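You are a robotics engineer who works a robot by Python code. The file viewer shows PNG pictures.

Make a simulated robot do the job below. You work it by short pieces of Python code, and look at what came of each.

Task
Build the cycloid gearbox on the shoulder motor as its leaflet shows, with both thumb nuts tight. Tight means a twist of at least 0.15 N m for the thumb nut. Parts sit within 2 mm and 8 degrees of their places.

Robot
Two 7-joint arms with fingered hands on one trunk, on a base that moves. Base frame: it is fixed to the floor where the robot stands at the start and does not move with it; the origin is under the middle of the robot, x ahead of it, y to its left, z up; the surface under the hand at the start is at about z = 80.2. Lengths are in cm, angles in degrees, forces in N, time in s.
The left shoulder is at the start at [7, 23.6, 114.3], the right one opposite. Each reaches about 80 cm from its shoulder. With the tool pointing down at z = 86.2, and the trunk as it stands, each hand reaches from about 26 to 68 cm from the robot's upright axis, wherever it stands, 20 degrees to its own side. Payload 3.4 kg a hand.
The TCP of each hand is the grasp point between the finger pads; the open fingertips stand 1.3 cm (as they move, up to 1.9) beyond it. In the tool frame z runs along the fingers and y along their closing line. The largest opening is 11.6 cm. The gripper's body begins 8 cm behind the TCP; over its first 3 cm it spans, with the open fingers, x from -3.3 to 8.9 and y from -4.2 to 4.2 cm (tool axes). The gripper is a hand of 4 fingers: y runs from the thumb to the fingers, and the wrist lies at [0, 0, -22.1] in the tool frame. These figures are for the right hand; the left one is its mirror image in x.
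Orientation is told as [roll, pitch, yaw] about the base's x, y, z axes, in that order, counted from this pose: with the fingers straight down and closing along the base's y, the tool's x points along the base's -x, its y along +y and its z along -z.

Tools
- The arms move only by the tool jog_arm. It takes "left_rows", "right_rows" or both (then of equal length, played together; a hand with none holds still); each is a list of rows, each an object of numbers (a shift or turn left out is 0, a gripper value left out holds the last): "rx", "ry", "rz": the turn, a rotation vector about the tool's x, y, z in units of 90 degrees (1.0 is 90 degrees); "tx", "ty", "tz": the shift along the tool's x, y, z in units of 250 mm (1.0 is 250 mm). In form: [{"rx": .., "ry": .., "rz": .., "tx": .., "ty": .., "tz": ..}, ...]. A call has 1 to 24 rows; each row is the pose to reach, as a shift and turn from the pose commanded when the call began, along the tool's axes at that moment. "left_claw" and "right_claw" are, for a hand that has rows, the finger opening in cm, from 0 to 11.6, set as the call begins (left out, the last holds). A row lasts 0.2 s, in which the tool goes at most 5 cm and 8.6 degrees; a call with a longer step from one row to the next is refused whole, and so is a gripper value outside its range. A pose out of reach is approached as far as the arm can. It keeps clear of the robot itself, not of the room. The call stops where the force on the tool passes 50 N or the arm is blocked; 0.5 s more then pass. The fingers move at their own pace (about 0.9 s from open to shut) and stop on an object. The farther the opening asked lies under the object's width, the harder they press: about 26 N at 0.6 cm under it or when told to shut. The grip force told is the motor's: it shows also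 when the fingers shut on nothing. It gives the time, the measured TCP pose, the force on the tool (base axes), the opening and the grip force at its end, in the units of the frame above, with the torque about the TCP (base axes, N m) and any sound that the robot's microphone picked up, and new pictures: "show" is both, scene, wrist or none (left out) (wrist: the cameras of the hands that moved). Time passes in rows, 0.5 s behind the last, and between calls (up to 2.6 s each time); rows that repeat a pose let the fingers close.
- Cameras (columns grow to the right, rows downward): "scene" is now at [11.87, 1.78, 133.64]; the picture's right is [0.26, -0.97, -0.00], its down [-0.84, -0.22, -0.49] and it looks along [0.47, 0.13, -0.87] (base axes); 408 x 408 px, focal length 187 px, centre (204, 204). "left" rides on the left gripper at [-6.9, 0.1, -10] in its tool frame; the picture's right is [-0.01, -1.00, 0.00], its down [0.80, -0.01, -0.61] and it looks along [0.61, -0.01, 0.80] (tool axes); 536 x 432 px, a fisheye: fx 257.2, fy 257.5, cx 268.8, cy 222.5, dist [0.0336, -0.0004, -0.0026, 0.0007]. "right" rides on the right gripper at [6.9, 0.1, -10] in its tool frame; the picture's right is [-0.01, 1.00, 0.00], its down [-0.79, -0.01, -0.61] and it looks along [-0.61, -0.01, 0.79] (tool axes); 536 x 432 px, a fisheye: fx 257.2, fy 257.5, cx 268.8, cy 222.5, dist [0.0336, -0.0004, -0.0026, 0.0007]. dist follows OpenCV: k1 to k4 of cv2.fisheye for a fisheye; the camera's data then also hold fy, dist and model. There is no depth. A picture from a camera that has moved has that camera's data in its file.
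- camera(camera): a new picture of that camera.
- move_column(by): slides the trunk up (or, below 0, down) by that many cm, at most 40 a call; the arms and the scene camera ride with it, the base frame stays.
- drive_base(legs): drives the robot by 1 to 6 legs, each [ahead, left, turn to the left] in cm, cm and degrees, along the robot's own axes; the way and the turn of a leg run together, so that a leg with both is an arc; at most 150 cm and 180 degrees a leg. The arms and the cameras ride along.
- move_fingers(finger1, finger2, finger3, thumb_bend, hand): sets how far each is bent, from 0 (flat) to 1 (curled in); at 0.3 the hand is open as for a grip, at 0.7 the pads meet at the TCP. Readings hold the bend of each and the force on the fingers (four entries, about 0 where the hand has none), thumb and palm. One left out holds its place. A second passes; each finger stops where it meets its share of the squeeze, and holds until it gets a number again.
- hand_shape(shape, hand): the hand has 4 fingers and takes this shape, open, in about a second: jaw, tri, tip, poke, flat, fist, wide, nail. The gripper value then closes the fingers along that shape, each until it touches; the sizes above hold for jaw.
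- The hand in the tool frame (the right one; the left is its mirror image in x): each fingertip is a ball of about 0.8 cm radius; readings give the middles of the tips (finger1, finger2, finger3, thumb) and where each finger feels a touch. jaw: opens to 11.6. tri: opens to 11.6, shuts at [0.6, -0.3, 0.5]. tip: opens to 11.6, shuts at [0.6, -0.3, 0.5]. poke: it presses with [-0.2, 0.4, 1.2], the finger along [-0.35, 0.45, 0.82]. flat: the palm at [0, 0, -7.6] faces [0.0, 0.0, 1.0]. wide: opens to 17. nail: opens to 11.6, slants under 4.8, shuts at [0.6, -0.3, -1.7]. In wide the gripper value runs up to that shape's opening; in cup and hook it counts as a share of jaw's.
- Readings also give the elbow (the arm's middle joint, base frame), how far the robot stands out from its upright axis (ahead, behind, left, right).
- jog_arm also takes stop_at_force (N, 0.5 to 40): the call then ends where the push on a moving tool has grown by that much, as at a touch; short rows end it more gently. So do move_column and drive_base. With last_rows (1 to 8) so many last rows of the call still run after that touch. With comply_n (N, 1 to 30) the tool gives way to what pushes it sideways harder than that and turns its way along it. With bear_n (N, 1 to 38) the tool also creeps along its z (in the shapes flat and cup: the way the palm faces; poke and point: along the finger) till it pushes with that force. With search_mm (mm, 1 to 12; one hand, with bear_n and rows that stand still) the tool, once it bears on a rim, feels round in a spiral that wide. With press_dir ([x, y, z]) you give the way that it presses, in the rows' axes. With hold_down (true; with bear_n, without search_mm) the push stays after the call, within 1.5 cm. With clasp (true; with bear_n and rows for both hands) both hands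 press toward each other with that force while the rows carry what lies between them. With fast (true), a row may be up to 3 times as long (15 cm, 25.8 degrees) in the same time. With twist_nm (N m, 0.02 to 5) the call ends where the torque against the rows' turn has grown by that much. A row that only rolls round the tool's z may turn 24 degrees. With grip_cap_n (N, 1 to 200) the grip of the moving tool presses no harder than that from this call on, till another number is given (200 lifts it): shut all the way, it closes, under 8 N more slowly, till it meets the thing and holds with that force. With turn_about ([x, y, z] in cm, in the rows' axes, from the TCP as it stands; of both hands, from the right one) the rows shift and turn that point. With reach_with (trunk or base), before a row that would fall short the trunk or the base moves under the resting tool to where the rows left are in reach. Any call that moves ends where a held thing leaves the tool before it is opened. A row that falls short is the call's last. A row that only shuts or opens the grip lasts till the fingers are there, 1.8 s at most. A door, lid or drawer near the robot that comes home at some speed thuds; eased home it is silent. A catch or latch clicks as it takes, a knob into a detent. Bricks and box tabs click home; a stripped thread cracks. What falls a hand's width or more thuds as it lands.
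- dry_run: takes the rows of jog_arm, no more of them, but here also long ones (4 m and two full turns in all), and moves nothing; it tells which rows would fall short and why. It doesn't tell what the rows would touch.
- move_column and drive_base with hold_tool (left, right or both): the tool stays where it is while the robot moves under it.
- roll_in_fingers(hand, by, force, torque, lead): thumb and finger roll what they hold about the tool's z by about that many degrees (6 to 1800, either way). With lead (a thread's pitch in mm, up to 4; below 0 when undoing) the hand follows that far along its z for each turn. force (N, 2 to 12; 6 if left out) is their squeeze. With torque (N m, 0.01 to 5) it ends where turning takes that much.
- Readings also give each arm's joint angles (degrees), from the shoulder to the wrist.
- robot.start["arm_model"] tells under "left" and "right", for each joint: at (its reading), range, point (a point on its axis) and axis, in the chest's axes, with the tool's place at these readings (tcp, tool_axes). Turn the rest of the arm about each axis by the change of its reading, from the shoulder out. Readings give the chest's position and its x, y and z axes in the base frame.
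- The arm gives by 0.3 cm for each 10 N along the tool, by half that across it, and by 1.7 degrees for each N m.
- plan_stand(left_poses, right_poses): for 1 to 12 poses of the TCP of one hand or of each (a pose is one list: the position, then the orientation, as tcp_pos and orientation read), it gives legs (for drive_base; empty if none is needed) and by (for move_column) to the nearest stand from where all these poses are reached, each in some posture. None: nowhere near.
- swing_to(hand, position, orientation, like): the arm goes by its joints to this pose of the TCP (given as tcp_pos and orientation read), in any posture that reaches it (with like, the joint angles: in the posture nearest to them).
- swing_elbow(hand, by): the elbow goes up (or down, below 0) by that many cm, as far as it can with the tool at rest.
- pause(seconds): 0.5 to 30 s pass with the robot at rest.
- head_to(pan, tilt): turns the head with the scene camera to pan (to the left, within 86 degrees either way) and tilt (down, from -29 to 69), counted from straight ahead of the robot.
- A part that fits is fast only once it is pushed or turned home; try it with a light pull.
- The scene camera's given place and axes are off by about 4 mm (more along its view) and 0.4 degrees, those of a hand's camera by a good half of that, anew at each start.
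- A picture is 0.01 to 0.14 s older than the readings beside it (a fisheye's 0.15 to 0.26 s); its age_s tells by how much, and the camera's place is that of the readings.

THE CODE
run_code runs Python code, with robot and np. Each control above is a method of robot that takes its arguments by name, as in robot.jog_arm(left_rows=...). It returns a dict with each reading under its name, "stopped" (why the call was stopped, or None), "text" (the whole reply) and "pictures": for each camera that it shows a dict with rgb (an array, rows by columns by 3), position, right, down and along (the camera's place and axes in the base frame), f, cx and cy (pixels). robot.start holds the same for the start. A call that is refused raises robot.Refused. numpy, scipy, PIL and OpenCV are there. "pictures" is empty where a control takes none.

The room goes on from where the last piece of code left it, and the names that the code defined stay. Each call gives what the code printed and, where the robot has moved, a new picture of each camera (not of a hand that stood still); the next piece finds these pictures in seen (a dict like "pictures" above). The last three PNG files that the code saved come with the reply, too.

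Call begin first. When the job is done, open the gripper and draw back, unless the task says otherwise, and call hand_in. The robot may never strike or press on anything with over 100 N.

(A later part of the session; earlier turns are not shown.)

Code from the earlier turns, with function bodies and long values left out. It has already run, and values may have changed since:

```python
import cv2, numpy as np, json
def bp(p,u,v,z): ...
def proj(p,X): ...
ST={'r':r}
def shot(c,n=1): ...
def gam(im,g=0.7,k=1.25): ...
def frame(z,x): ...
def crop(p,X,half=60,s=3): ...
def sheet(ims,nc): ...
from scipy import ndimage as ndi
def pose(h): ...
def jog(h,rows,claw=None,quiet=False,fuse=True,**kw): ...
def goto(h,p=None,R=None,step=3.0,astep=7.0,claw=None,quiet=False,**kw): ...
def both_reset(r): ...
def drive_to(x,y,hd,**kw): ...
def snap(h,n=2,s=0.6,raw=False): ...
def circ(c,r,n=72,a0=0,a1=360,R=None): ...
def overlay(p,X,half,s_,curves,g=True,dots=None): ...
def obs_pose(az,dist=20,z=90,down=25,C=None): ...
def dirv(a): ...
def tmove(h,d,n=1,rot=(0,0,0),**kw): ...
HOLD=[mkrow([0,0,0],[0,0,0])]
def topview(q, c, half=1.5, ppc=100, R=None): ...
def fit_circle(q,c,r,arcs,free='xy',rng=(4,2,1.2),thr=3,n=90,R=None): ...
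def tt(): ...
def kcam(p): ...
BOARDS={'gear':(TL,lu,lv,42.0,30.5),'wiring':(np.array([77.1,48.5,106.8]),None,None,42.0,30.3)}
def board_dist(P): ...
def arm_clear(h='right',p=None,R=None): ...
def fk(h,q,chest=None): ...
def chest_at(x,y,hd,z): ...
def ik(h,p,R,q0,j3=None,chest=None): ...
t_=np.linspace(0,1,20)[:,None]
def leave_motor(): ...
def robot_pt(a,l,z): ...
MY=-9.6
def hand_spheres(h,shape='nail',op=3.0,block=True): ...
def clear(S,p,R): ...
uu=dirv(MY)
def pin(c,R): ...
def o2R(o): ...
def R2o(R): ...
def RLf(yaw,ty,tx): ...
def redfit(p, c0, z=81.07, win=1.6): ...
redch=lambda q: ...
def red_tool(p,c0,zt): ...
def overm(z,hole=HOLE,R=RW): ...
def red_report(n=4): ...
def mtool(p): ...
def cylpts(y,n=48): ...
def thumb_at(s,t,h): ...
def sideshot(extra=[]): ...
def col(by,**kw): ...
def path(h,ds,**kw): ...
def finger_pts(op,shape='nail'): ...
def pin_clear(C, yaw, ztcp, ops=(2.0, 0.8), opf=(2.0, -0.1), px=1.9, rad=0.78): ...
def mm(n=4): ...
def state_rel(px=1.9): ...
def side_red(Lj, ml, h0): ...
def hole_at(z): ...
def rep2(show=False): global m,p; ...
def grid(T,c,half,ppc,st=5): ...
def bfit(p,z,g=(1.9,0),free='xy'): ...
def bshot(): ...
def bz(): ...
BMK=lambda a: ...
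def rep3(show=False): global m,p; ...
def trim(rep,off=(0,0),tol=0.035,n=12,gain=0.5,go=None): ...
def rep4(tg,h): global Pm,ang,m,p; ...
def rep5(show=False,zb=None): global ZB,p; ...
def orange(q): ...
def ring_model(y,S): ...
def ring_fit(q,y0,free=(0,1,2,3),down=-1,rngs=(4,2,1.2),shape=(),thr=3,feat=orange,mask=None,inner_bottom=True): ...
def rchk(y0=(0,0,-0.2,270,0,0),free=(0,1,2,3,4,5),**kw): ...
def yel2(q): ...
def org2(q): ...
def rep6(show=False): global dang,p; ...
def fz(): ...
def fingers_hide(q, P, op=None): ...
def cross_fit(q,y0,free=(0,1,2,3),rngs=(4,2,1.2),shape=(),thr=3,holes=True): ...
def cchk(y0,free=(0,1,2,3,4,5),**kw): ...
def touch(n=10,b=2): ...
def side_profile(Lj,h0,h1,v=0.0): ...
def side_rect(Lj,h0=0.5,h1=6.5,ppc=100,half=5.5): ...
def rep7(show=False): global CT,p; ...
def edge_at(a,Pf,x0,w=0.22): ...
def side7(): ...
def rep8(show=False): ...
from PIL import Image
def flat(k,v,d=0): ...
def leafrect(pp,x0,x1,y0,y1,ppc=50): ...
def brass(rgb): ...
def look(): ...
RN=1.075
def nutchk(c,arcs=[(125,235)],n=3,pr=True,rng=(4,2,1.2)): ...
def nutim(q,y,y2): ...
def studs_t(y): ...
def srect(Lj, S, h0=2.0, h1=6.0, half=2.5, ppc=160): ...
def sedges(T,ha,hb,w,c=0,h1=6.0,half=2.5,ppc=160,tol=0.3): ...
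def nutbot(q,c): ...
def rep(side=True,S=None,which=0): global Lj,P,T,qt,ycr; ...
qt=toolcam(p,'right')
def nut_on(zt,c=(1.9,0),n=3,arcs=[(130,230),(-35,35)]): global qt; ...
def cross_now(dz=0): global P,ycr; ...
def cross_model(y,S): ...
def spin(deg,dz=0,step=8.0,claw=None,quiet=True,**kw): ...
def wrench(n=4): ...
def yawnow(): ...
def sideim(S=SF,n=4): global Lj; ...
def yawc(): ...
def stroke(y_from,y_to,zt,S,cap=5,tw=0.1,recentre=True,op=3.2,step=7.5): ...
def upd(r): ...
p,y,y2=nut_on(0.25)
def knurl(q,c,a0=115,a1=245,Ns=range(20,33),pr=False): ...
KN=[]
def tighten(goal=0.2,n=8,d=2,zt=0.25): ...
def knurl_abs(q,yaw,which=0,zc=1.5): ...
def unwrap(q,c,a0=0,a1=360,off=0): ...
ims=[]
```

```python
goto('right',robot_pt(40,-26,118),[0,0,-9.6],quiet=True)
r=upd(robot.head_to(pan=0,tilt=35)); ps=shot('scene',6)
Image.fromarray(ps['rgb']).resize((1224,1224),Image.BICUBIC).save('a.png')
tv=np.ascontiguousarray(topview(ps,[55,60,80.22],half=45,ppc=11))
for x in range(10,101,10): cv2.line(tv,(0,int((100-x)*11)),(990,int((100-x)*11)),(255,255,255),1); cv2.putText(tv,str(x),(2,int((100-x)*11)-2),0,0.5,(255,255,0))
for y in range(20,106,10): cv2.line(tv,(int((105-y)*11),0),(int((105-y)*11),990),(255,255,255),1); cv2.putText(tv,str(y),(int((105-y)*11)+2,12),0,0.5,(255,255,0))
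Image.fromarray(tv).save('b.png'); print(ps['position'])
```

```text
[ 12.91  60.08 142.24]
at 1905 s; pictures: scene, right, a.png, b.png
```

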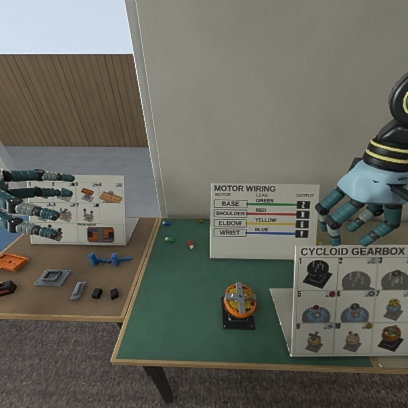

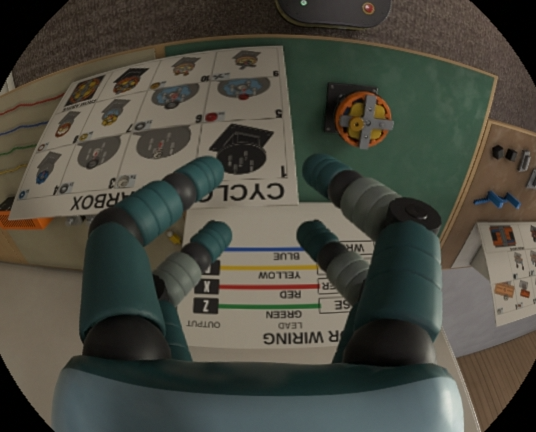

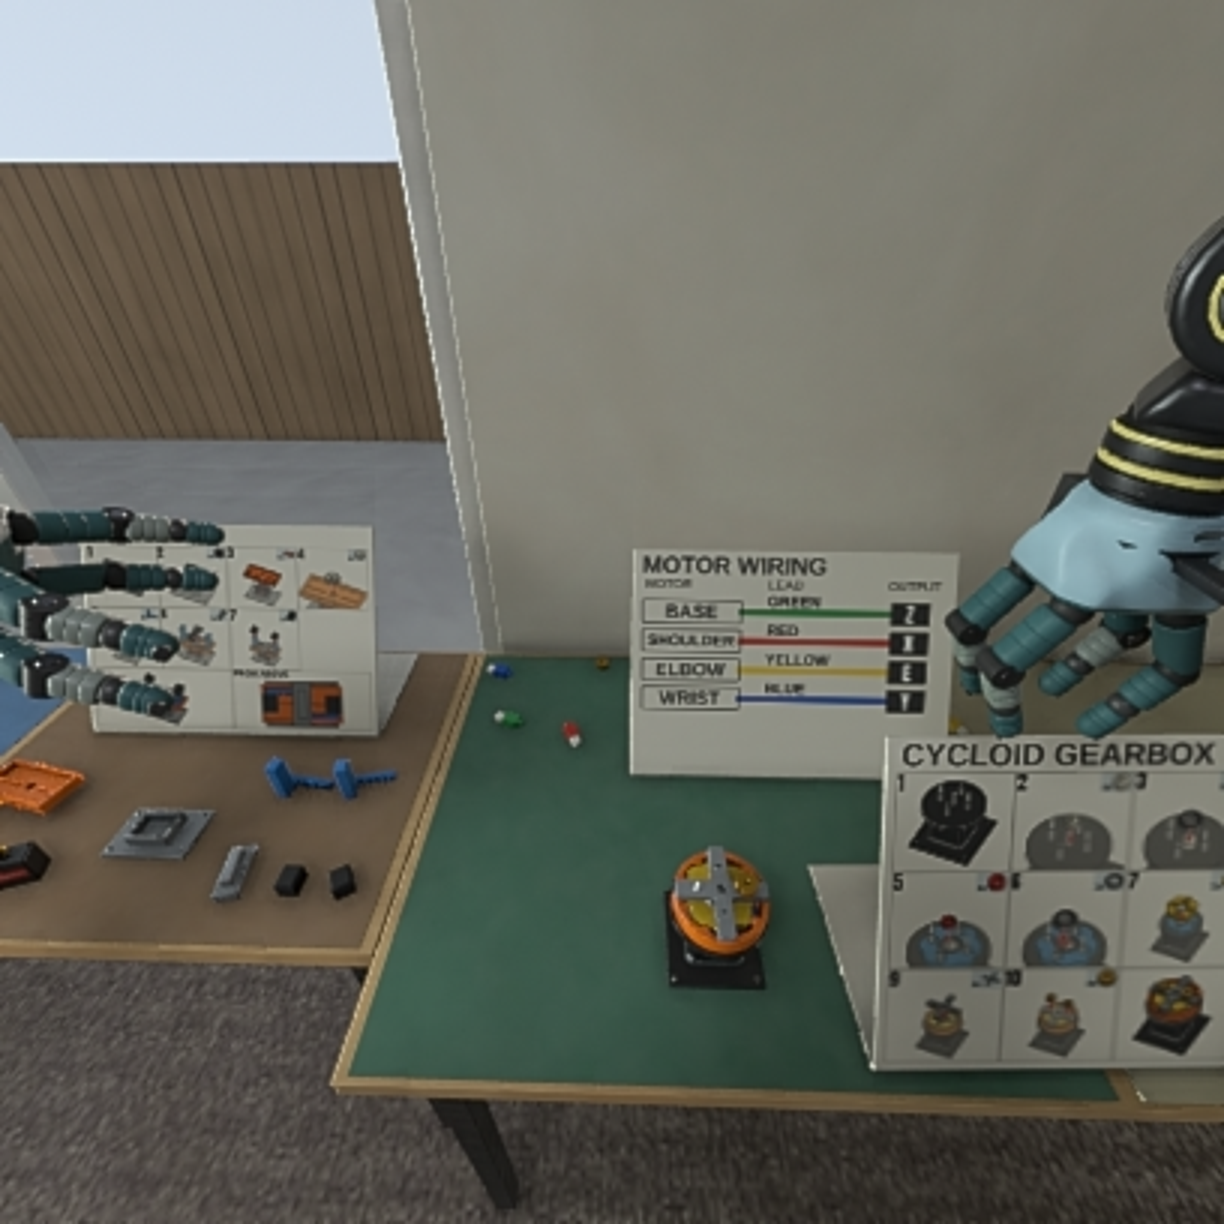

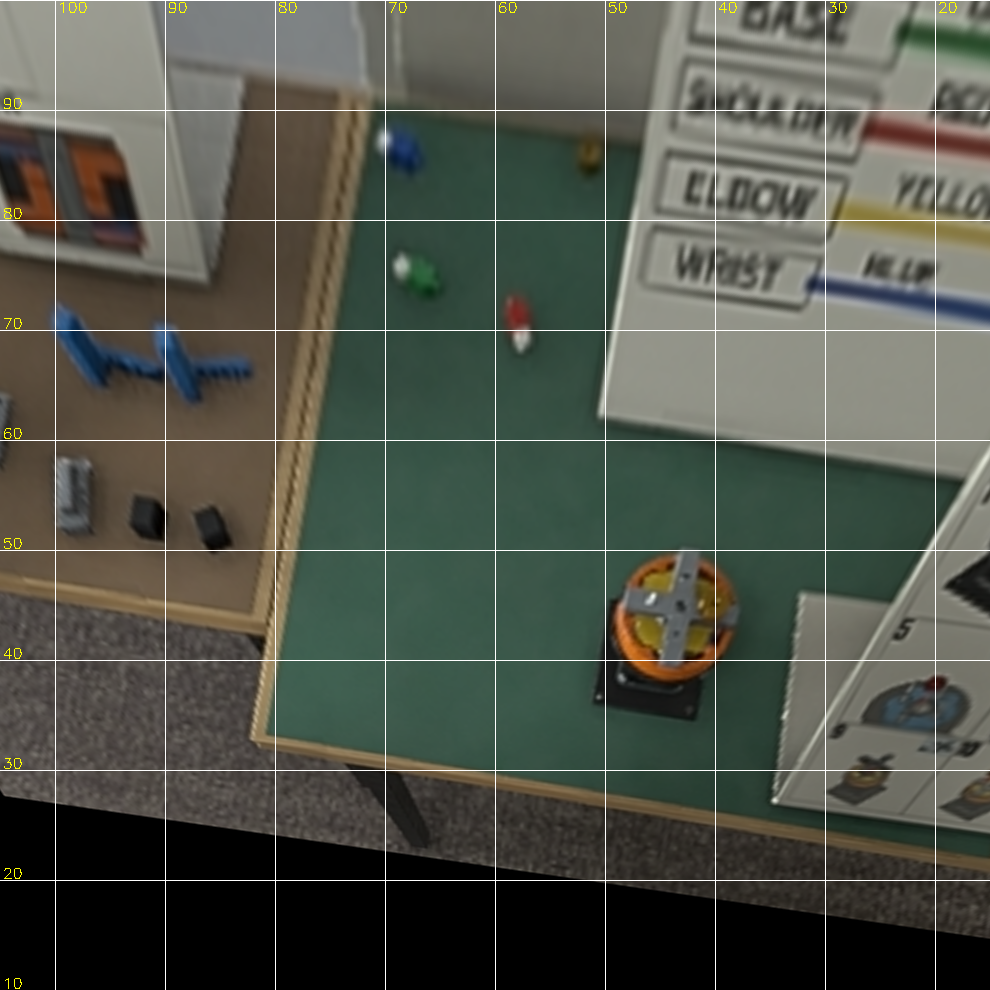

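```python
N2=np.array([84.9,50.8,81.48])
BOARDS['grip']=(np.array([89.3,83.5,106.7]),dirv(80.4),np.array([-0.484,0.079,-0.871]),42.,30.5)
def lclear(h,p,R,q0=None,chest=None,j3=None):
    q0=np.array(ST['r'][h+'_joint angles']) if q0 is None else q0
    q,e=ik(h,np.array(p),R,q0,q0[2] if j3 is None else j3,chest); pts=fk(h,q,chest)[2]
    Sx,_=hand_spheres(h,'jaw',8.0)
    return round(e,2),q.round(0),'fore',board_dist(pts[5]+(pts[3]-pts[5])*t_),'hand',clear(Sx,p,R),'elbow',pts[3].round(0)
V1=obs_pose(140,31,98,55,N2); V2=obs_pose(155,38,99,55,N2)
for V in(V1,V2): print(V[0],lclear('left',*V))
m=fk('left',np.array(ST['r']['left_joint angles']))[2]; print(m,np.linalg.norm(m[3]-m[1]),np.linalg.norm(m[5]-m[3]))
```

```text
[69.941 63.483 93.766] (np.float64(0.0), array([ 62.,  18., -49.,  58.,  54., -65., -95.]), 'fore', {'gear': 43.6, 'wiring': 28.6, 'grip': 30.6}, 'hand', {'motor': 24.04, 'gear': 35.61, 'wiring': 7.96, 'grip': 16.99}, 'elbow', array([ 34.,  87., 109.]))
[60.824 62.137 94.766] (np.float64(0.0), array([ 50.,  24., -49.,  92.,  35., -79., -60.]), 'fore', {'gear': 36.4, 'wiring': 32.8, 'grip': 41.6}, 'hand', {'motor': 16.94, 'gear': 28.89, 'wiring': 10.35, 'grip': 24.22}, 'elbow', array([ 31.,  91., 104.]))
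[[  8.092  77.777 119.431]
 [  9.037  84.4   119.429]
 [  9.686  92.581 119.607]
 [ 13.846 111.419 121.109]
 [ 23.138 110.128 124.944]
 [ 40.572 101.806 132.194]
 [ 41.643  96.942 129.859]] 27.49487599342386 30.48883984199631
at 1905 s; pictures: none, as the robot has not moved
```

```python
goto('left',V2[0]+[-3,4,12],V2[1],quiet=True,claw=9.0); arm_clear('left')
goto('left',V2[0],V2[1],step=2,quiet=True,stop_at_force=6); arm_clear('left'); W2=snap('left',6)
goto('left',V1[0],V1[1],step=1.5,astep=4,quiet=True,stop_at_force=6); arm_clear('left'); W1=snap('left',6)
Image.fromarray(np.hstack([gam(crop(W,N2,70,6))[::-1,::-1] for W in(W2,W1)])).save('a.png')
Image.fromarray(np.hstack([gam(topview(W,[80,55,80.22],half=14,ppc=30)) for W in(W2,W1)])).save('b.png')
```

```text
elbow [ 32.91  97.91 117.4 ] forearm axis {'gear': 43.5, 'wiring': 42.5, 'grip': 48.0} hand axis {'gear': 38.4, 'wiring': 31.2, 'grip': 38.5} hand surface {'gear': 30.6, 'wiring': 23.2, 'grip': 29.8}
   elbow [ 33.54  94.15 112.8 ] forearm axis {'gear': 36.3, 'wiring': 32.8, 'grip': 41.7} hand axis {'gear': 35.0, 'wiring': 21.6, 'grip': 33.8} hand surface {'gear': 28.6, 'wiring': 14.0, 'grip': 25.0}
   elbow [ 35.29  89.34 112.71] forearm axis {'gear': 43.6, 'wiring': 28.5, 'grip': 30.5} hand axis {'gear': 42.3, 'wiring': 18.6, 'grip': 25.1} hand surface {'gear': 35.4, 'wiring': 10.7, 'grip': 16.6}
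at 1920 s; pictures: scene, left, a.png, b.png
```

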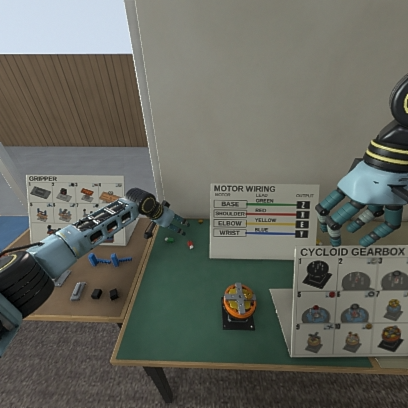

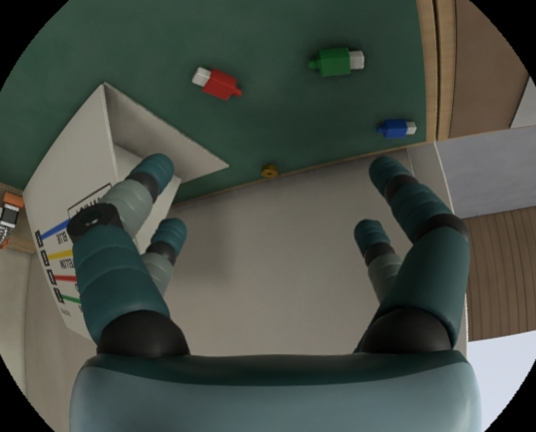

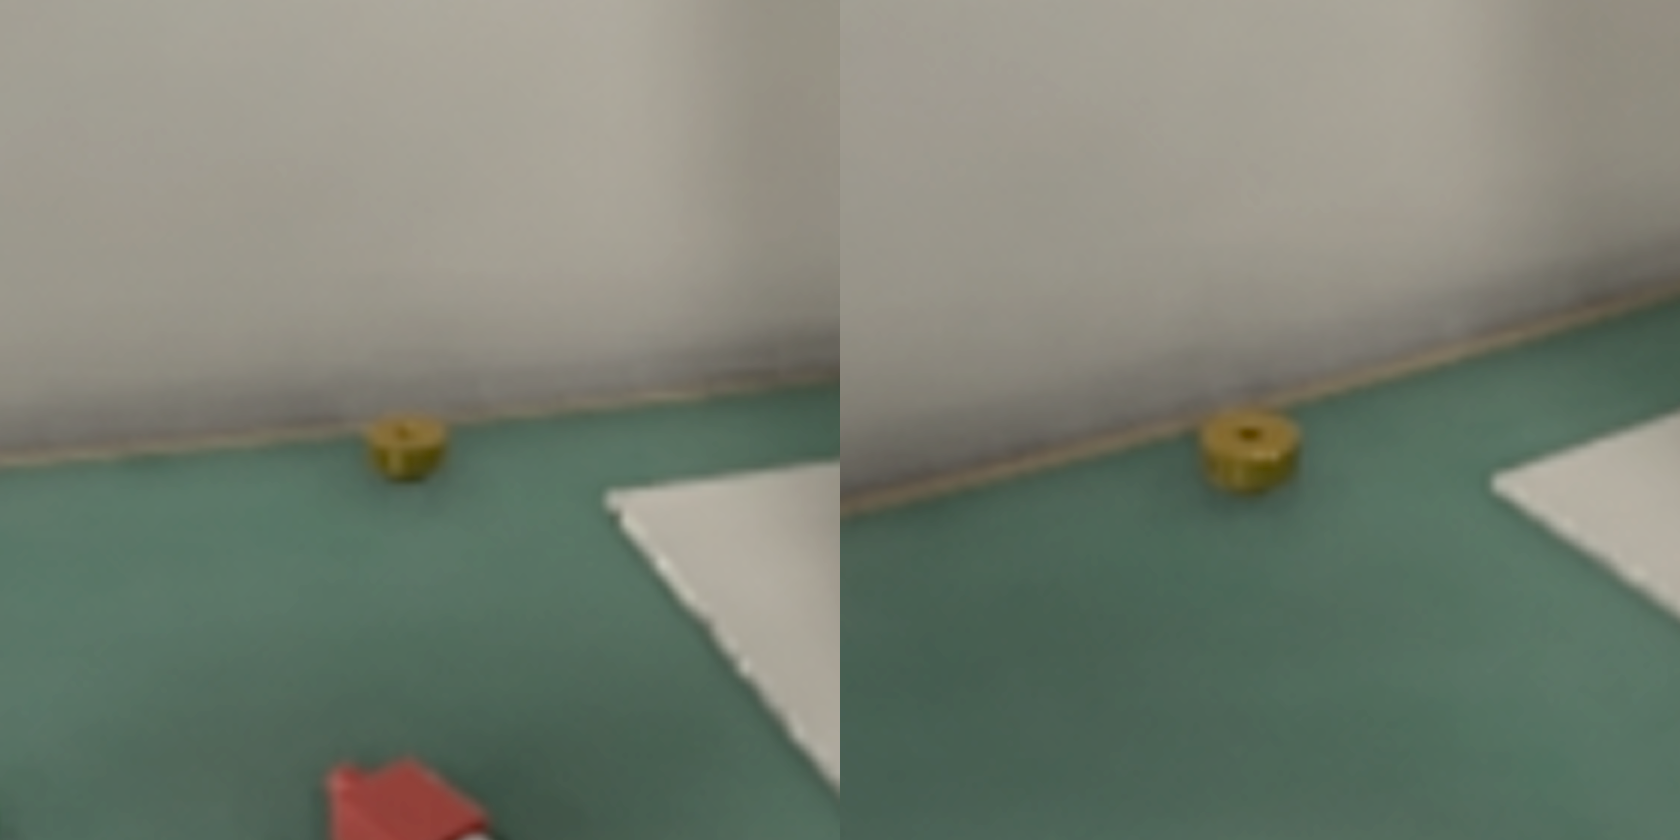

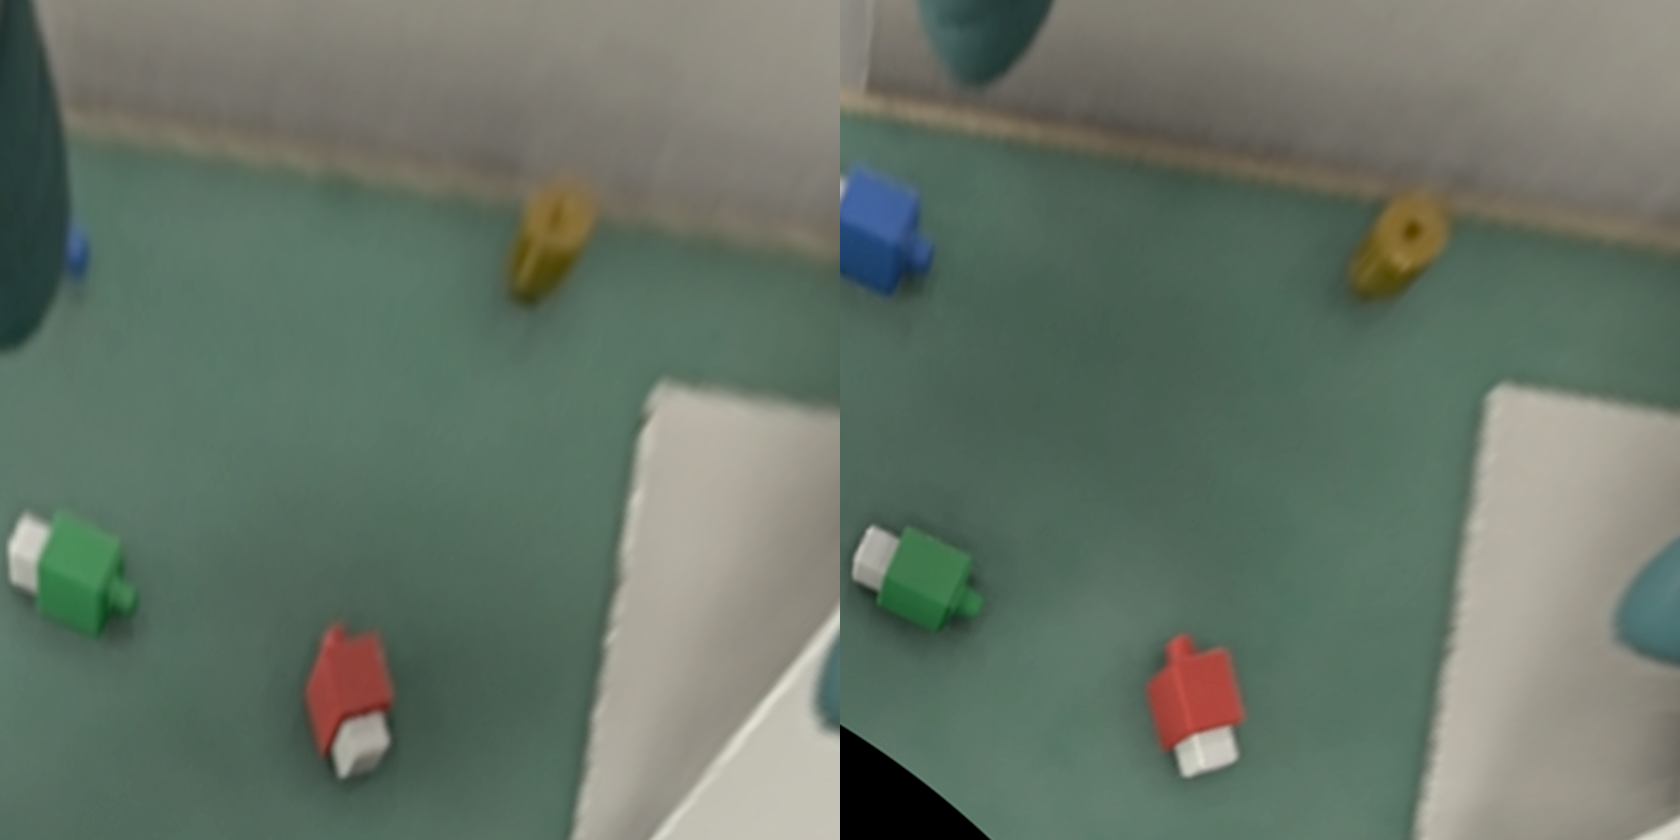

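```python
hole=[]
for W,(a,b) in zip((W2,W1),[(404,434),(1248-840,435)]):
    u,v=proj(W,N2); hole.append((u+70-a/6-1/6,v+70-b/6-1/6)); print(bp(W,*hole[-1],81.47))
N2=bp(W1,*hole[1],81.47); print(N2)
def slant(el,yo,X=None,zb=81.2,px=1.9):
    X=N2 if X is None else X
    d=dirv(MY-yo); z=np.cos(np.radians(el))*d-np.sin(np.radians(el))*np.array([0,0,1.]); R=frame(z,[0,0,-1])
    return np.array([X[0],X[1],zb])-R@np.array([px,0,0.45]),R
def jaw_spheres(op_low,op_up):
    S,_=hand_spheres('left','jaw',op_low); S2,_=hand_spheres('left','jaw',op_up); S[20:40]=S2[20:40]; return S
WALLP=np.array([87.94,51.36,0])
def clear2(S,p,R):
    P_=S[:,:3]@R.T+p; o=clear(S,p,R); o['wall']=float((-(P_-WALLP)@uu-S[:,3]).min().round(2)); m=np.linalg.norm(S[:,:3]-[1.9,0,0.5],axis=1)>3.2
    o['table']=float((P_[m,2]-S[m,3]-80.22).min().round(2))
    o['plugs']=float(min((np.linalg.norm(P_-c,axis=1)-S[:,3]-2.3).min() for c in [np.array([69,57.3,80.8]),np.array([74,66.5,80.8]),np.array([85.5,68.5,80.8])]).round(2)); return o
for el in(20,25,30,35):
    for yo in(10,20,30):
        p_,R_=slant(el,yo); print(el,yo,clear2(jaw_spheres(3.0,3.0),p_,R_),clear2(jaw_spheres(3.0,0.0),p_,R_)['wall'])
p_,R_=slant(25,20); print(p_,R2o(R_),p_+R_@[0,0,-22.1],ST['r']['chest position'],ST['r']['right_tcp_pos'])
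for st_ in [(-1,62,-8,108),(4,55,-10,112),(5,52,-20,112),(5,52,-20,108),(5,52,-30,112),(4,58,-25,110)]:
    ch=chest_at(*st_); best=[]
    for j3 in(-30,-60,-90):
        q,e=ik('left',p_,R_,np.array([62,18,-49,58,54,-40,85.]),j3,ch); pts=fk('left',q,ch)[2]
        print(st_,j3,round(e,2),q.round(0),'elbow',pts[3].round(0),board_dist(pts[5]+(pts[3]-pts[5])*t_))
```

```text
[84.207 51.546 81.47 ]
[84.488 51.452 81.47 ]
[84.488 51.452 81.47 ]
20 10 {'motor': 18.64, 'gear': 32.77, 'wiring': 3.34, 'grip': 24.92, 'wall': 0.89, 'table': 0.69, 'plugs': 2.57} 1.15
20 20 {'motor': 21.24, 'gear': 35.97, 'wiring': 5.49, 'grip': 21.38, 'wall': 0.57, 'table': 0.69, 'plugs': 2.51} 1.08
20 30 {'motor': 24.29, 'gear': 39.35, 'wiring': 6.95, 'grip': 17.89, 'wall': 0.3, 'table': 0.69, 'plugs': 2.63} 1.05
25 10 {'motor': 19.58, 'gear': 32.55, 'wiring': 3.24, 'grip': 25.1, 'wall': 0.59, 'table': 0.82, 'plugs': 3.29} 0.85
25 20 {'motor': 22.23, 'gear': 35.61, 'wiring': 5.5, 'grip': 21.72, 'wall': 0.28, 'table': 0.82, 'plugs': 3.22} 0.79
25 30 {'motor': 25.19, 'gear': 38.83, 'wiring': 6.76, 'grip': 18.38, 'wall': 0.04, 'table': 0.82, 'plugs': 3.62} 0.79
30 10 {'motor': 20.72, 'gear': 32.41, 'wiring': 3.03, 'grip': 25.25, 'wall': 0.31, 'table': 0.95, 'plugs': 4.15} 0.57
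30 20 {'motor': 23.14, 'gear': 35.31, 'wiring': 5.6, 'grip': 22.05, 'wall': 0.01, 'table': 0.95, 'plugs': 4.08} 0.52
30 30 {'motor': 25.96, 'gear': 38.37, 'wiring': 6.64, 'grip': 18.9, 'wall': -0.21, 'table': 0.95, 'plugs': 4.66} 0.54
35 10 {'motor': 22.02, 'gear': 32.42, 'wiring': 2.72, 'grip': 25.38, 'wall': 0.03, 'table': 1.07, 'plugs': 5.1} 0.29
35 20 {'motor': 24.2, 'gear': 35.14, 'wiring': 5.22, 'grip': 22.38, 'wall': -0.25, 'table': 1.07, 'plugs': 5.03} 0.26
35 30 {'motor': 26.77, 'gear': 38.02, 'wiring': 6.6, 'grip': 19.43, 'wall': -0.45, 'table': 1.07, 'plugs': 5.58} 0.3
[84.832 51.257 83.112] [  0.  -65.  -29.6] [67.416 61.15  92.452] [-0.83, 61.98, 119.52] [34.39, 30.52, 118.02]
(-1, 62, -8, 108) -30 5.7 [ 70. -11. -30.  11.  40. -14.  73.] elbow [ 34.  74. 101.] {'gear': 36.9, 'wiring': 15.1, 'grip': 28.6}
(-1, 62, -8, 108) -60 5.7 [ 72.  -8. -60.  11.  63. -12.  81.] elbow [ 34.  74. 101.] {'gear': 36.9, 'wiring': 15.1, 'grip': 28.6}
(-1, 62, -8, 108) -90 5.7 [ 75.  -8. -90.  11.  90.  -9.  85.] elbow [ 34.  74. 101.] {'gear': 36.9, 'wiring': 15.1, 'grip': 28.6}
(4, 55, -10, 112) -30 0.09 [ 65.  -3. -30.  11.  68. -14.  45.] elbow [ 40.  69. 103.] {'gear': 35.4, 'wiring': 11.4, 'grip': 27.1}
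(4, 55, -10, 112) -60 0.09 [ 67.  -1. -60.  11.  97. -11.  46.] elbow [ 40.  69. 103.] {'gear': 35.4, 'wiring': 11.4, 'grip': 27.1}
(4, 55, -10, 112) -90 0.09 [ 70.  -0. -90.  11. 134.  -9.  39.] elbow [ 40.  69. 103.] {'gear': 35.4, 'wiring': 11.4, 'grip': 27.1}
(5, 52, -20, 112) -30 0.0 [ 40.  25. -30.  61.  35. -26.  93.] elbow [40. 75. 94.] {'gear': 39.1, 'wiring': 11.4, 'grip': 27.0}
(5, 52, -20, 112) -60 0.0 [ 52.  36. -60.  61.  31. -18. 123.] elbow [43. 78. 99.] {'gear': 40.1, 'wiring': 11.4, 'grip': 26.8}
(5, 52, -20, 112) -90 0.0 [ 68.  39. -90.  61.  14. -14. 163.] elbow [ 45.  79. 103.] {'gear': 40.2, 'wiring': 11.4, 'grip': 26.8}
(5, 52, -20, 108) -30 0.0 [ 42.  28. -30.  67.  34. -32.  97.] elbow [41. 76. 91.] {'gear': 39.8, 'wiring': 11.4, 'grip': 26.9}
(5, 52, -20, 108) -60 0.0 [ 55.  39. -60.  67.  34. -24. 122.] elbow [43. 79. 96.] {'gear': 40.5, 'wiring': 11.4, 'grip': 26.6}
(5, 52, -20, 108) -90 0.0 [ 72.  43. -90.  67.  26. -17. 153.] elbow [ 45.  80. 101.] {'gear': 40.5, 'wiring': 11.4, 'grip': 26.5}
(5, 52, -30, 112) -30 0.0 [ 29.  45. -30.  75.  29. -24. 114.] elbow [43. 79. 96.] {'gear': 40.4, 'wiring': 11.4, 'grip': 26.7}
(5, 52, -30, 112) -60 0.0 [ 45.  55. -60.  75.  17. -19. 147.] elbow [ 45.  80. 101.] {'gear': 40.6, 'wiring': 11.4, 'grip': 26.5}
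(5, 52, -30, 112) -90 0.12 [ 61.  58. -84.  75.   5. -17. 172.] elbow [ 47.  80. 104.] {'gear': 40.6, 'wiring': 11.4, 'grip': 26.5}
(4, 58, -25, 110) -30 0.0 [ 42.  25. -30.  62.  25. -29. 104.] elbow [42. 78. 93.] {'gear': 40.2, 'wiring': 11.4, 'grip': 26.8}
(4, 58, -25, 110) -60 0.0 [ 54.  36. -60.  62.  24. -23. 132.] elbow [44. 81. 98.] {'gear': 40.7, 'wiring': 11.4, 'grip': 26.3}
(4, 58, -25, 110) -90 0.0 [ 70.  39. -90.  62.  17. -19. 163.] elbow [ 46.  81. 102.] {'gear': 40.7, 'wiring': 11.4, 'grip': 26.3}
at 1920 s; pictures: none, as the robot has not moved
```

```python
goto('left',V2[0]+[-8,4,16],V2[1],step=2.5,quiet=True,claw=3.2); print(ST['r']['left_joint angles'])
j0=ST['r']['left_joint angles'][6]
tmove('left',[0,0,0],n=1,rot=(0,0,10),quiet=True); j1=ST['r']['left_joint angles'][6]; sg=np.sign(j1-j0); print(j0,j1)
tmove('left',[0,0,0],n=12,rot=(0,0,(180 if sg>0 else -180)-10),quiet=True); print(ST['r']['left_joint angles'],ST['r']['left_orientation'],ST['r']['left_tcp_pos'])
goto('right',robot_pt(39,-25,121),[0,0,-9.6],quiet=True)
arm_clear('left'); arm_clear('right')
```

```text
[86.0, 46.0, -68.1, 115.3, 68.5, -85.6, -41.0]
-41.0 -50.3
[69.8, 38.3, -48.6, 115.4, 59.1, -98.4, 133.4] [-0.2, -34.8, -25.0] [52.84, 66.26, 110.99]
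   elbow [ 33.05  96.8  113.25] forearm axis {'gear': 45.1, 'wiring': 48.0, 'grip': 52.5} hand axis {'gear': 38.3, 'wiring': 36.4, 'grip': 44.4} hand surface {'gear': 29.9, 'wiring': 28.1, 'grip': 35.7}
   elbow [ 12.59  14.29 129.21] forearm axis {'gear': 34.0, 'wiring': 54.1, 'grip': 84.4} hand axis {'gear': 24.6, 'wiring': 46.2, 'grip': 79.5} hand surface {'gear': 16.0, 'wiring': 39.7, 'grip': 70.9}
at 1927 s; pictures: scene, right, left
```

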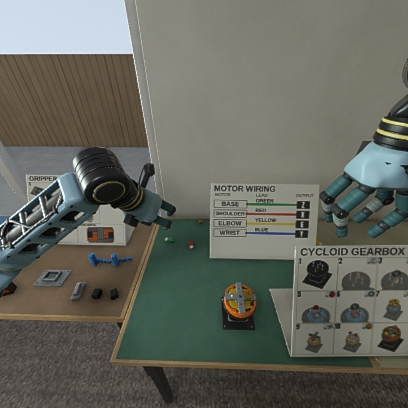

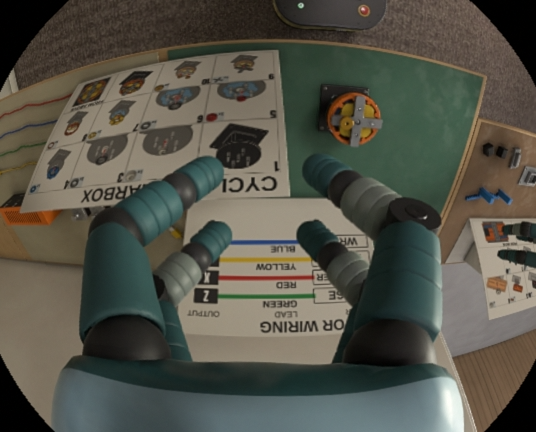

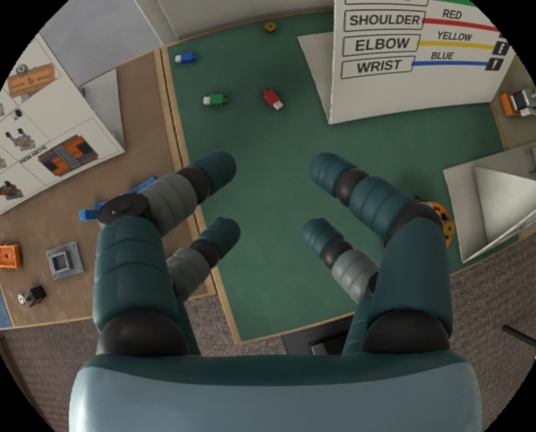

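```python
assert ST['r']['left_tcp_pos'][2]>108 and ST['r']['right_tcp_pos'][2]>118 and ST['r']['left_joint angles'][6]>30
r=drive_to(4.5,53,-20,hold_tool='left'); print(r['left_tcp_pos'],r['right_tcp_pos'],r['chest position'])
r=both_reset(robot.move_column(by=113-r['chest position'][2],hold_tool='both')); print(r['stopped'],r['left_tcp_pos'],r['right_tcp_pos'],r['chest position'],r['left_joint angles'])
r=upd(robot.head_to(pan=22,tilt=35))
arm_clear('left'); arm_clear('right')
```

```text
base [4.7, 52.89, -19.9] None
[52.92, 66.34, 110.97] [32.61, 16.14, 121.17] [4.72, 53.22, 119.79]
None [52.93, 66.39, 111.01] [32.59, 16.26, 121.2] [4.88, 53.03, 113.16] [60.4, 82.4, -21.3, 135.5, 90.5, -95.5, 134.2]
   elbow [ 33.35  96.53 113.15] forearm axis {'gear': 45.3, 'wiring': 48.1, 'grip': 52.3} hand axis {'gear': 38.5, 'wiring': 36.5, 'grip': 44.3} hand surface {'gear': 30.1, 'wiring': 28.1, 'grip': 35.6}
   elbow [  7.6    6.51 128.52] forearm axis {'gear': 34.7, 'wiring': 53.3, 'grip': 95.4} hand axis {'gear': 24.4, 'wiring': 45.2, 'grip': 91.0} hand surface {'gear': 15.9, 'wiring': 38.6, 'grip': 82.3}
at 1934 s; pictures: scene, right
```

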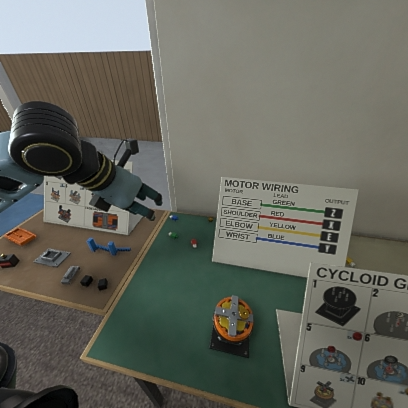

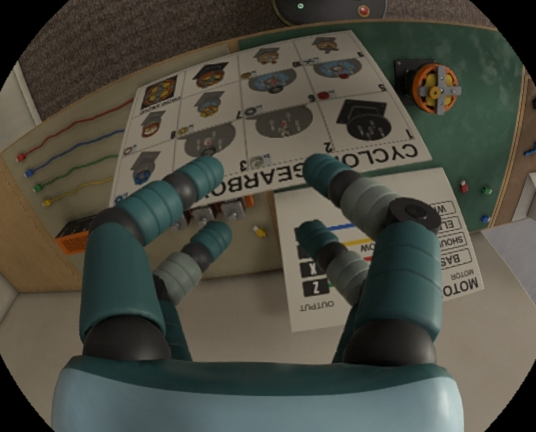

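```python
PG,RG=slant(22,18); DG=dirv(MY-18)
def lstat():
    r=ST['r']; p_,R_=pose('left'); q=np.array(r['left_joint angles']); pts=fk('left',q)[2]
    print('  tcp',r['left_tcp_pos'],'q',q,'elbow',r['left_elbow'],'chest',r['chest position'][2],'F',r['left_wrist_force'],'\n    fore',board_dist(pts[5]+(pts[3]-pts[5])*t_),clear2(jaw_spheres(3.2,3.2),p_,R_))
goto('left',PG-14*DG+[0,2,18],RG,step=2.5,astep=5,quiet=True); lstat()
goto('left',PG-9*DG+[0,0,6],RG,step=1.5,quiet=True,stop_at_force=6); lstat()
pl=snap('left',4); k=kcam(pl)
Image.fromarray(gam(pl['rgb'])).resize((1072,864),Image.BICUBIC).save('a.png')
Image.fromarray(overlay(k,N2,45,9,[circ(N2,RN),circ(N2,0.28,16)])).save('b.png')
```

```text
tcp [72.4, 59.88, 101.19] q [ 36.5  68.8 -36.1 116.8  32.7 -43.4 136.6] elbow [35.86, 93.54, 105.12] chest 113.19 F [-0.2, -0.2, 0.4] 
    fore {'gear': 39.0, 'wiring': 29.5, 'grip': 35.7} {'motor': 25.8, 'gear': 33.69, 'wiring': 7.38, 'grip': 21.22, 'wall': 14.09, 'table': 18.79, 'plugs': 15.44}
  tcp [76.67, 55.44, 89.0] q [ 33.7  49.5 -43.5  96.   13.3 -32.7 138.2] elbow [37.43, 87.13, 98.25] chest 112.91 F [0.3, 0.3, 0.0] 
    fore {'gear': 37.4, 'wiring': 19.1, 'grip': 30.5} {'motor': 19.26, 'gear': 32.37, 'wiring': 2.29, 'grip': 22.27, 'wall': 9.09, 'table': 6.67, 'plugs': 5.47}
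at 1943 s; pictures: scene, left, a.png, b.png
```

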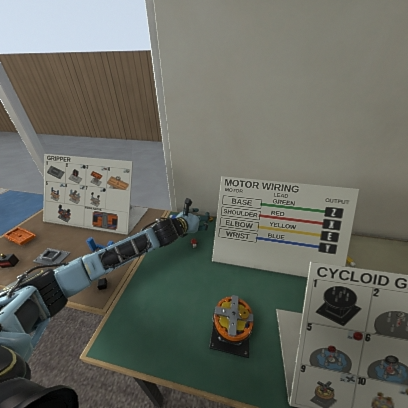

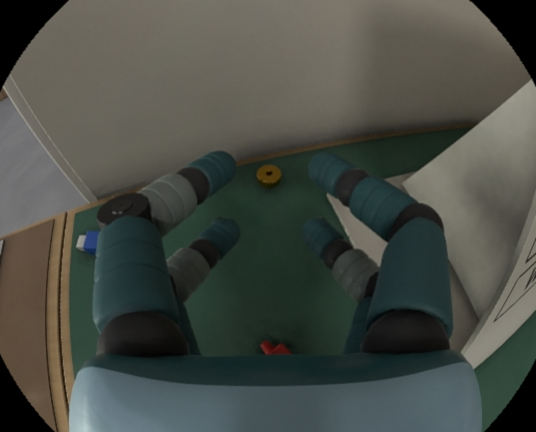

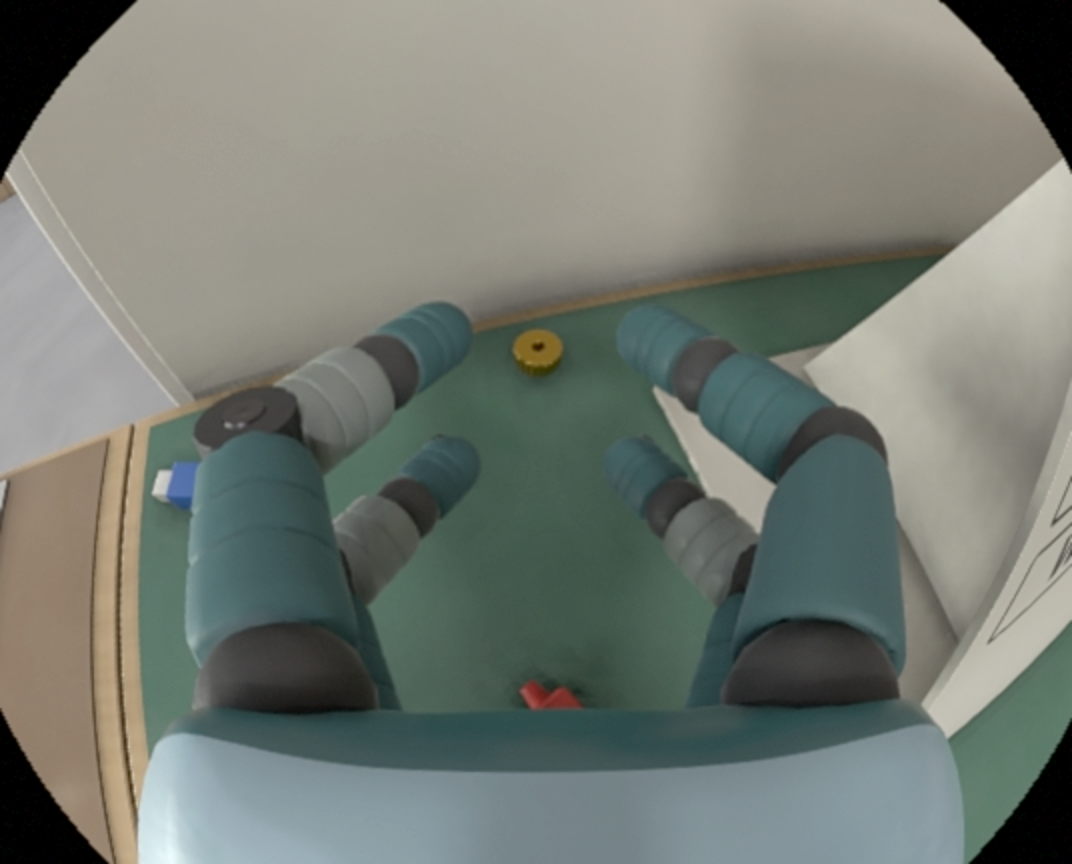

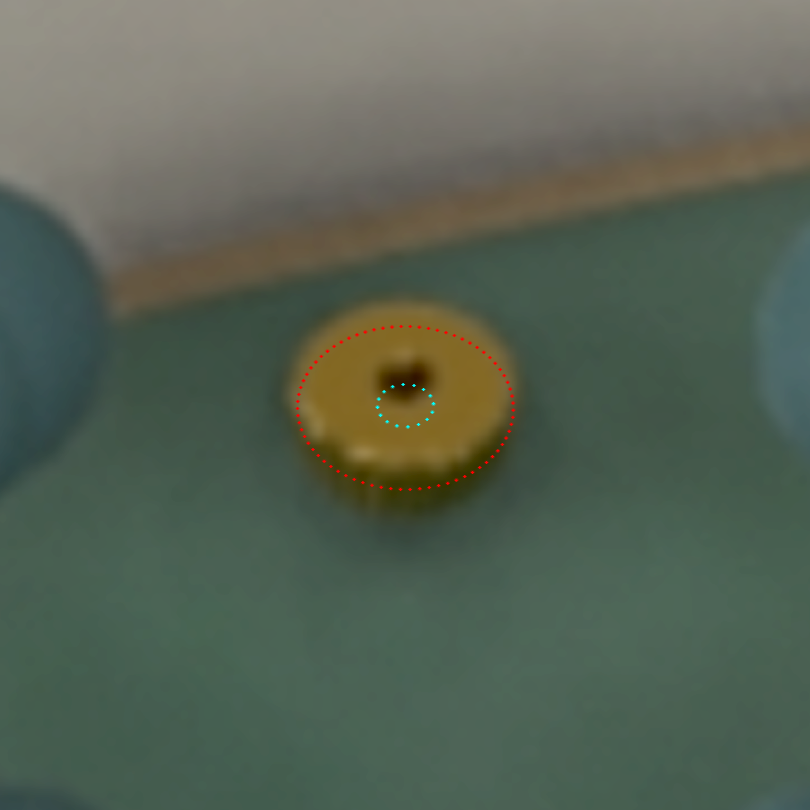

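```python
def nut2(c,n=4,rng=(4,2,1.2)):
    global pl,k
    pl=snap('left',n); k=kcam(pl); az=np.degrees(np.arctan2(*(np.array(c)-k['position'])[[1,0]]))
    y,res,m=fit_circle(k,c,RN,[(az-80,az+80)],free='xy',rng=rng); y2,res2,m2=fit_circle(k,y[:3],0.28,[(0,360)],free='xy',rng=(2,1.2))
    y3,res3,m3=fit_circle(k,y[:3],RN,[(0,360)],free='xyz',rng=(1.5,1.0))
    t=pl['kR'].T@(y[:3]-pl['kp']); print('  nut2',y[:3],round(res,2),'hole',y2[:2],'free z',y3[:3],round(res3,2),'tool',t); return y[:3]
N2=nut2(N2+0.35*DG); PG,RG=slant(22,18)
goto('left',PG-4.5*DG+[0,0,3],RG,step=0.8,quiet=True,stop_at_force=4); lstat()
N2b=nut2(N2); ims=[overlay(k,N2,45,6,[circ(N2b,RN),circ(N2b,0.28,16)])]
assert np.linalg.norm(N2b-N2)<0.4
N2=N2b; PG,RG=slant(22,18)
goto('left',PG-2*DG+[0,0,1.2],RG,step=0.5,quiet=True,stop_at_force=4); lstat()
N2b=nut2(N2); ims.append(overlay(k,N2,45,6,[circ(N2b,RN),circ(N2b,0.28,16)]))
Image.fromarray(sheet(ims,2)).save('b.png')
Image.fromarray(gam(pl['rgb'])).resize((1072,864),Image.BICUBIC).save('a.png')
Image.fromarray(gam(topview(k,[84,51,80.22],half=7,ppc=50))).save('c.png')
```

```text
nut2 [84.777 51.306 81.47 ] 0.1 hole [84.751 51.35 ] free z [84.328 51.561 82.   ] 0.1 tool [ 3.656  0.063 11.245]
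  tcp [81.3, 53.17, 86.12] q [ 40.4  39.7 -46.9  78.2  15.  -25.7 132.2] elbow [39.62, 82.38, 97.16] chest 112.91 F [0.3, 0.0, -0.6] 
    fore {'gear': 38.7, 'wiring': 14.5, 'grip': 28.3} {'motor': 19.94, 'gear': 33.53, 'wiring': 4.01, 'grip': 22.95, 'wall': 4.35, 'table': 3.74, 'plugs': 2.98}
  nut2 [84.65 51.14 81.47] 0.09 hole [84.646 51.135] free z [84.56  51.183 81.587] 0.1 tool [ 2.8   -0.219  5.512]
  tcp [83.15, 51.84, 84.41] q [ 43.6  33.9 -48.4  67.8  15.1 -21.3 129.8] elbow [40.35, 79.87, 97.04] chest 112.91 F [-1.2, -0.5, -0.3] 
    fore {'gear': 39.1, 'wiring': 12.2, 'grip': 28.0} {'motor': 20.36, 'gear': 34.23, 'wiring': 4.06, 'grip': 22.62, 'wall': 2.16, 'table': 1.97, 'plugs': 2.28}
  nut2 [84.787 51.152 81.47 ] 0.1 hole [84.777 51.154] free z [84.739 51.178 81.541] 0.15 tool [2.002 0.099 2.752]
at 1949 s; pictures: scene, left, b.png, a.png, c.png
```

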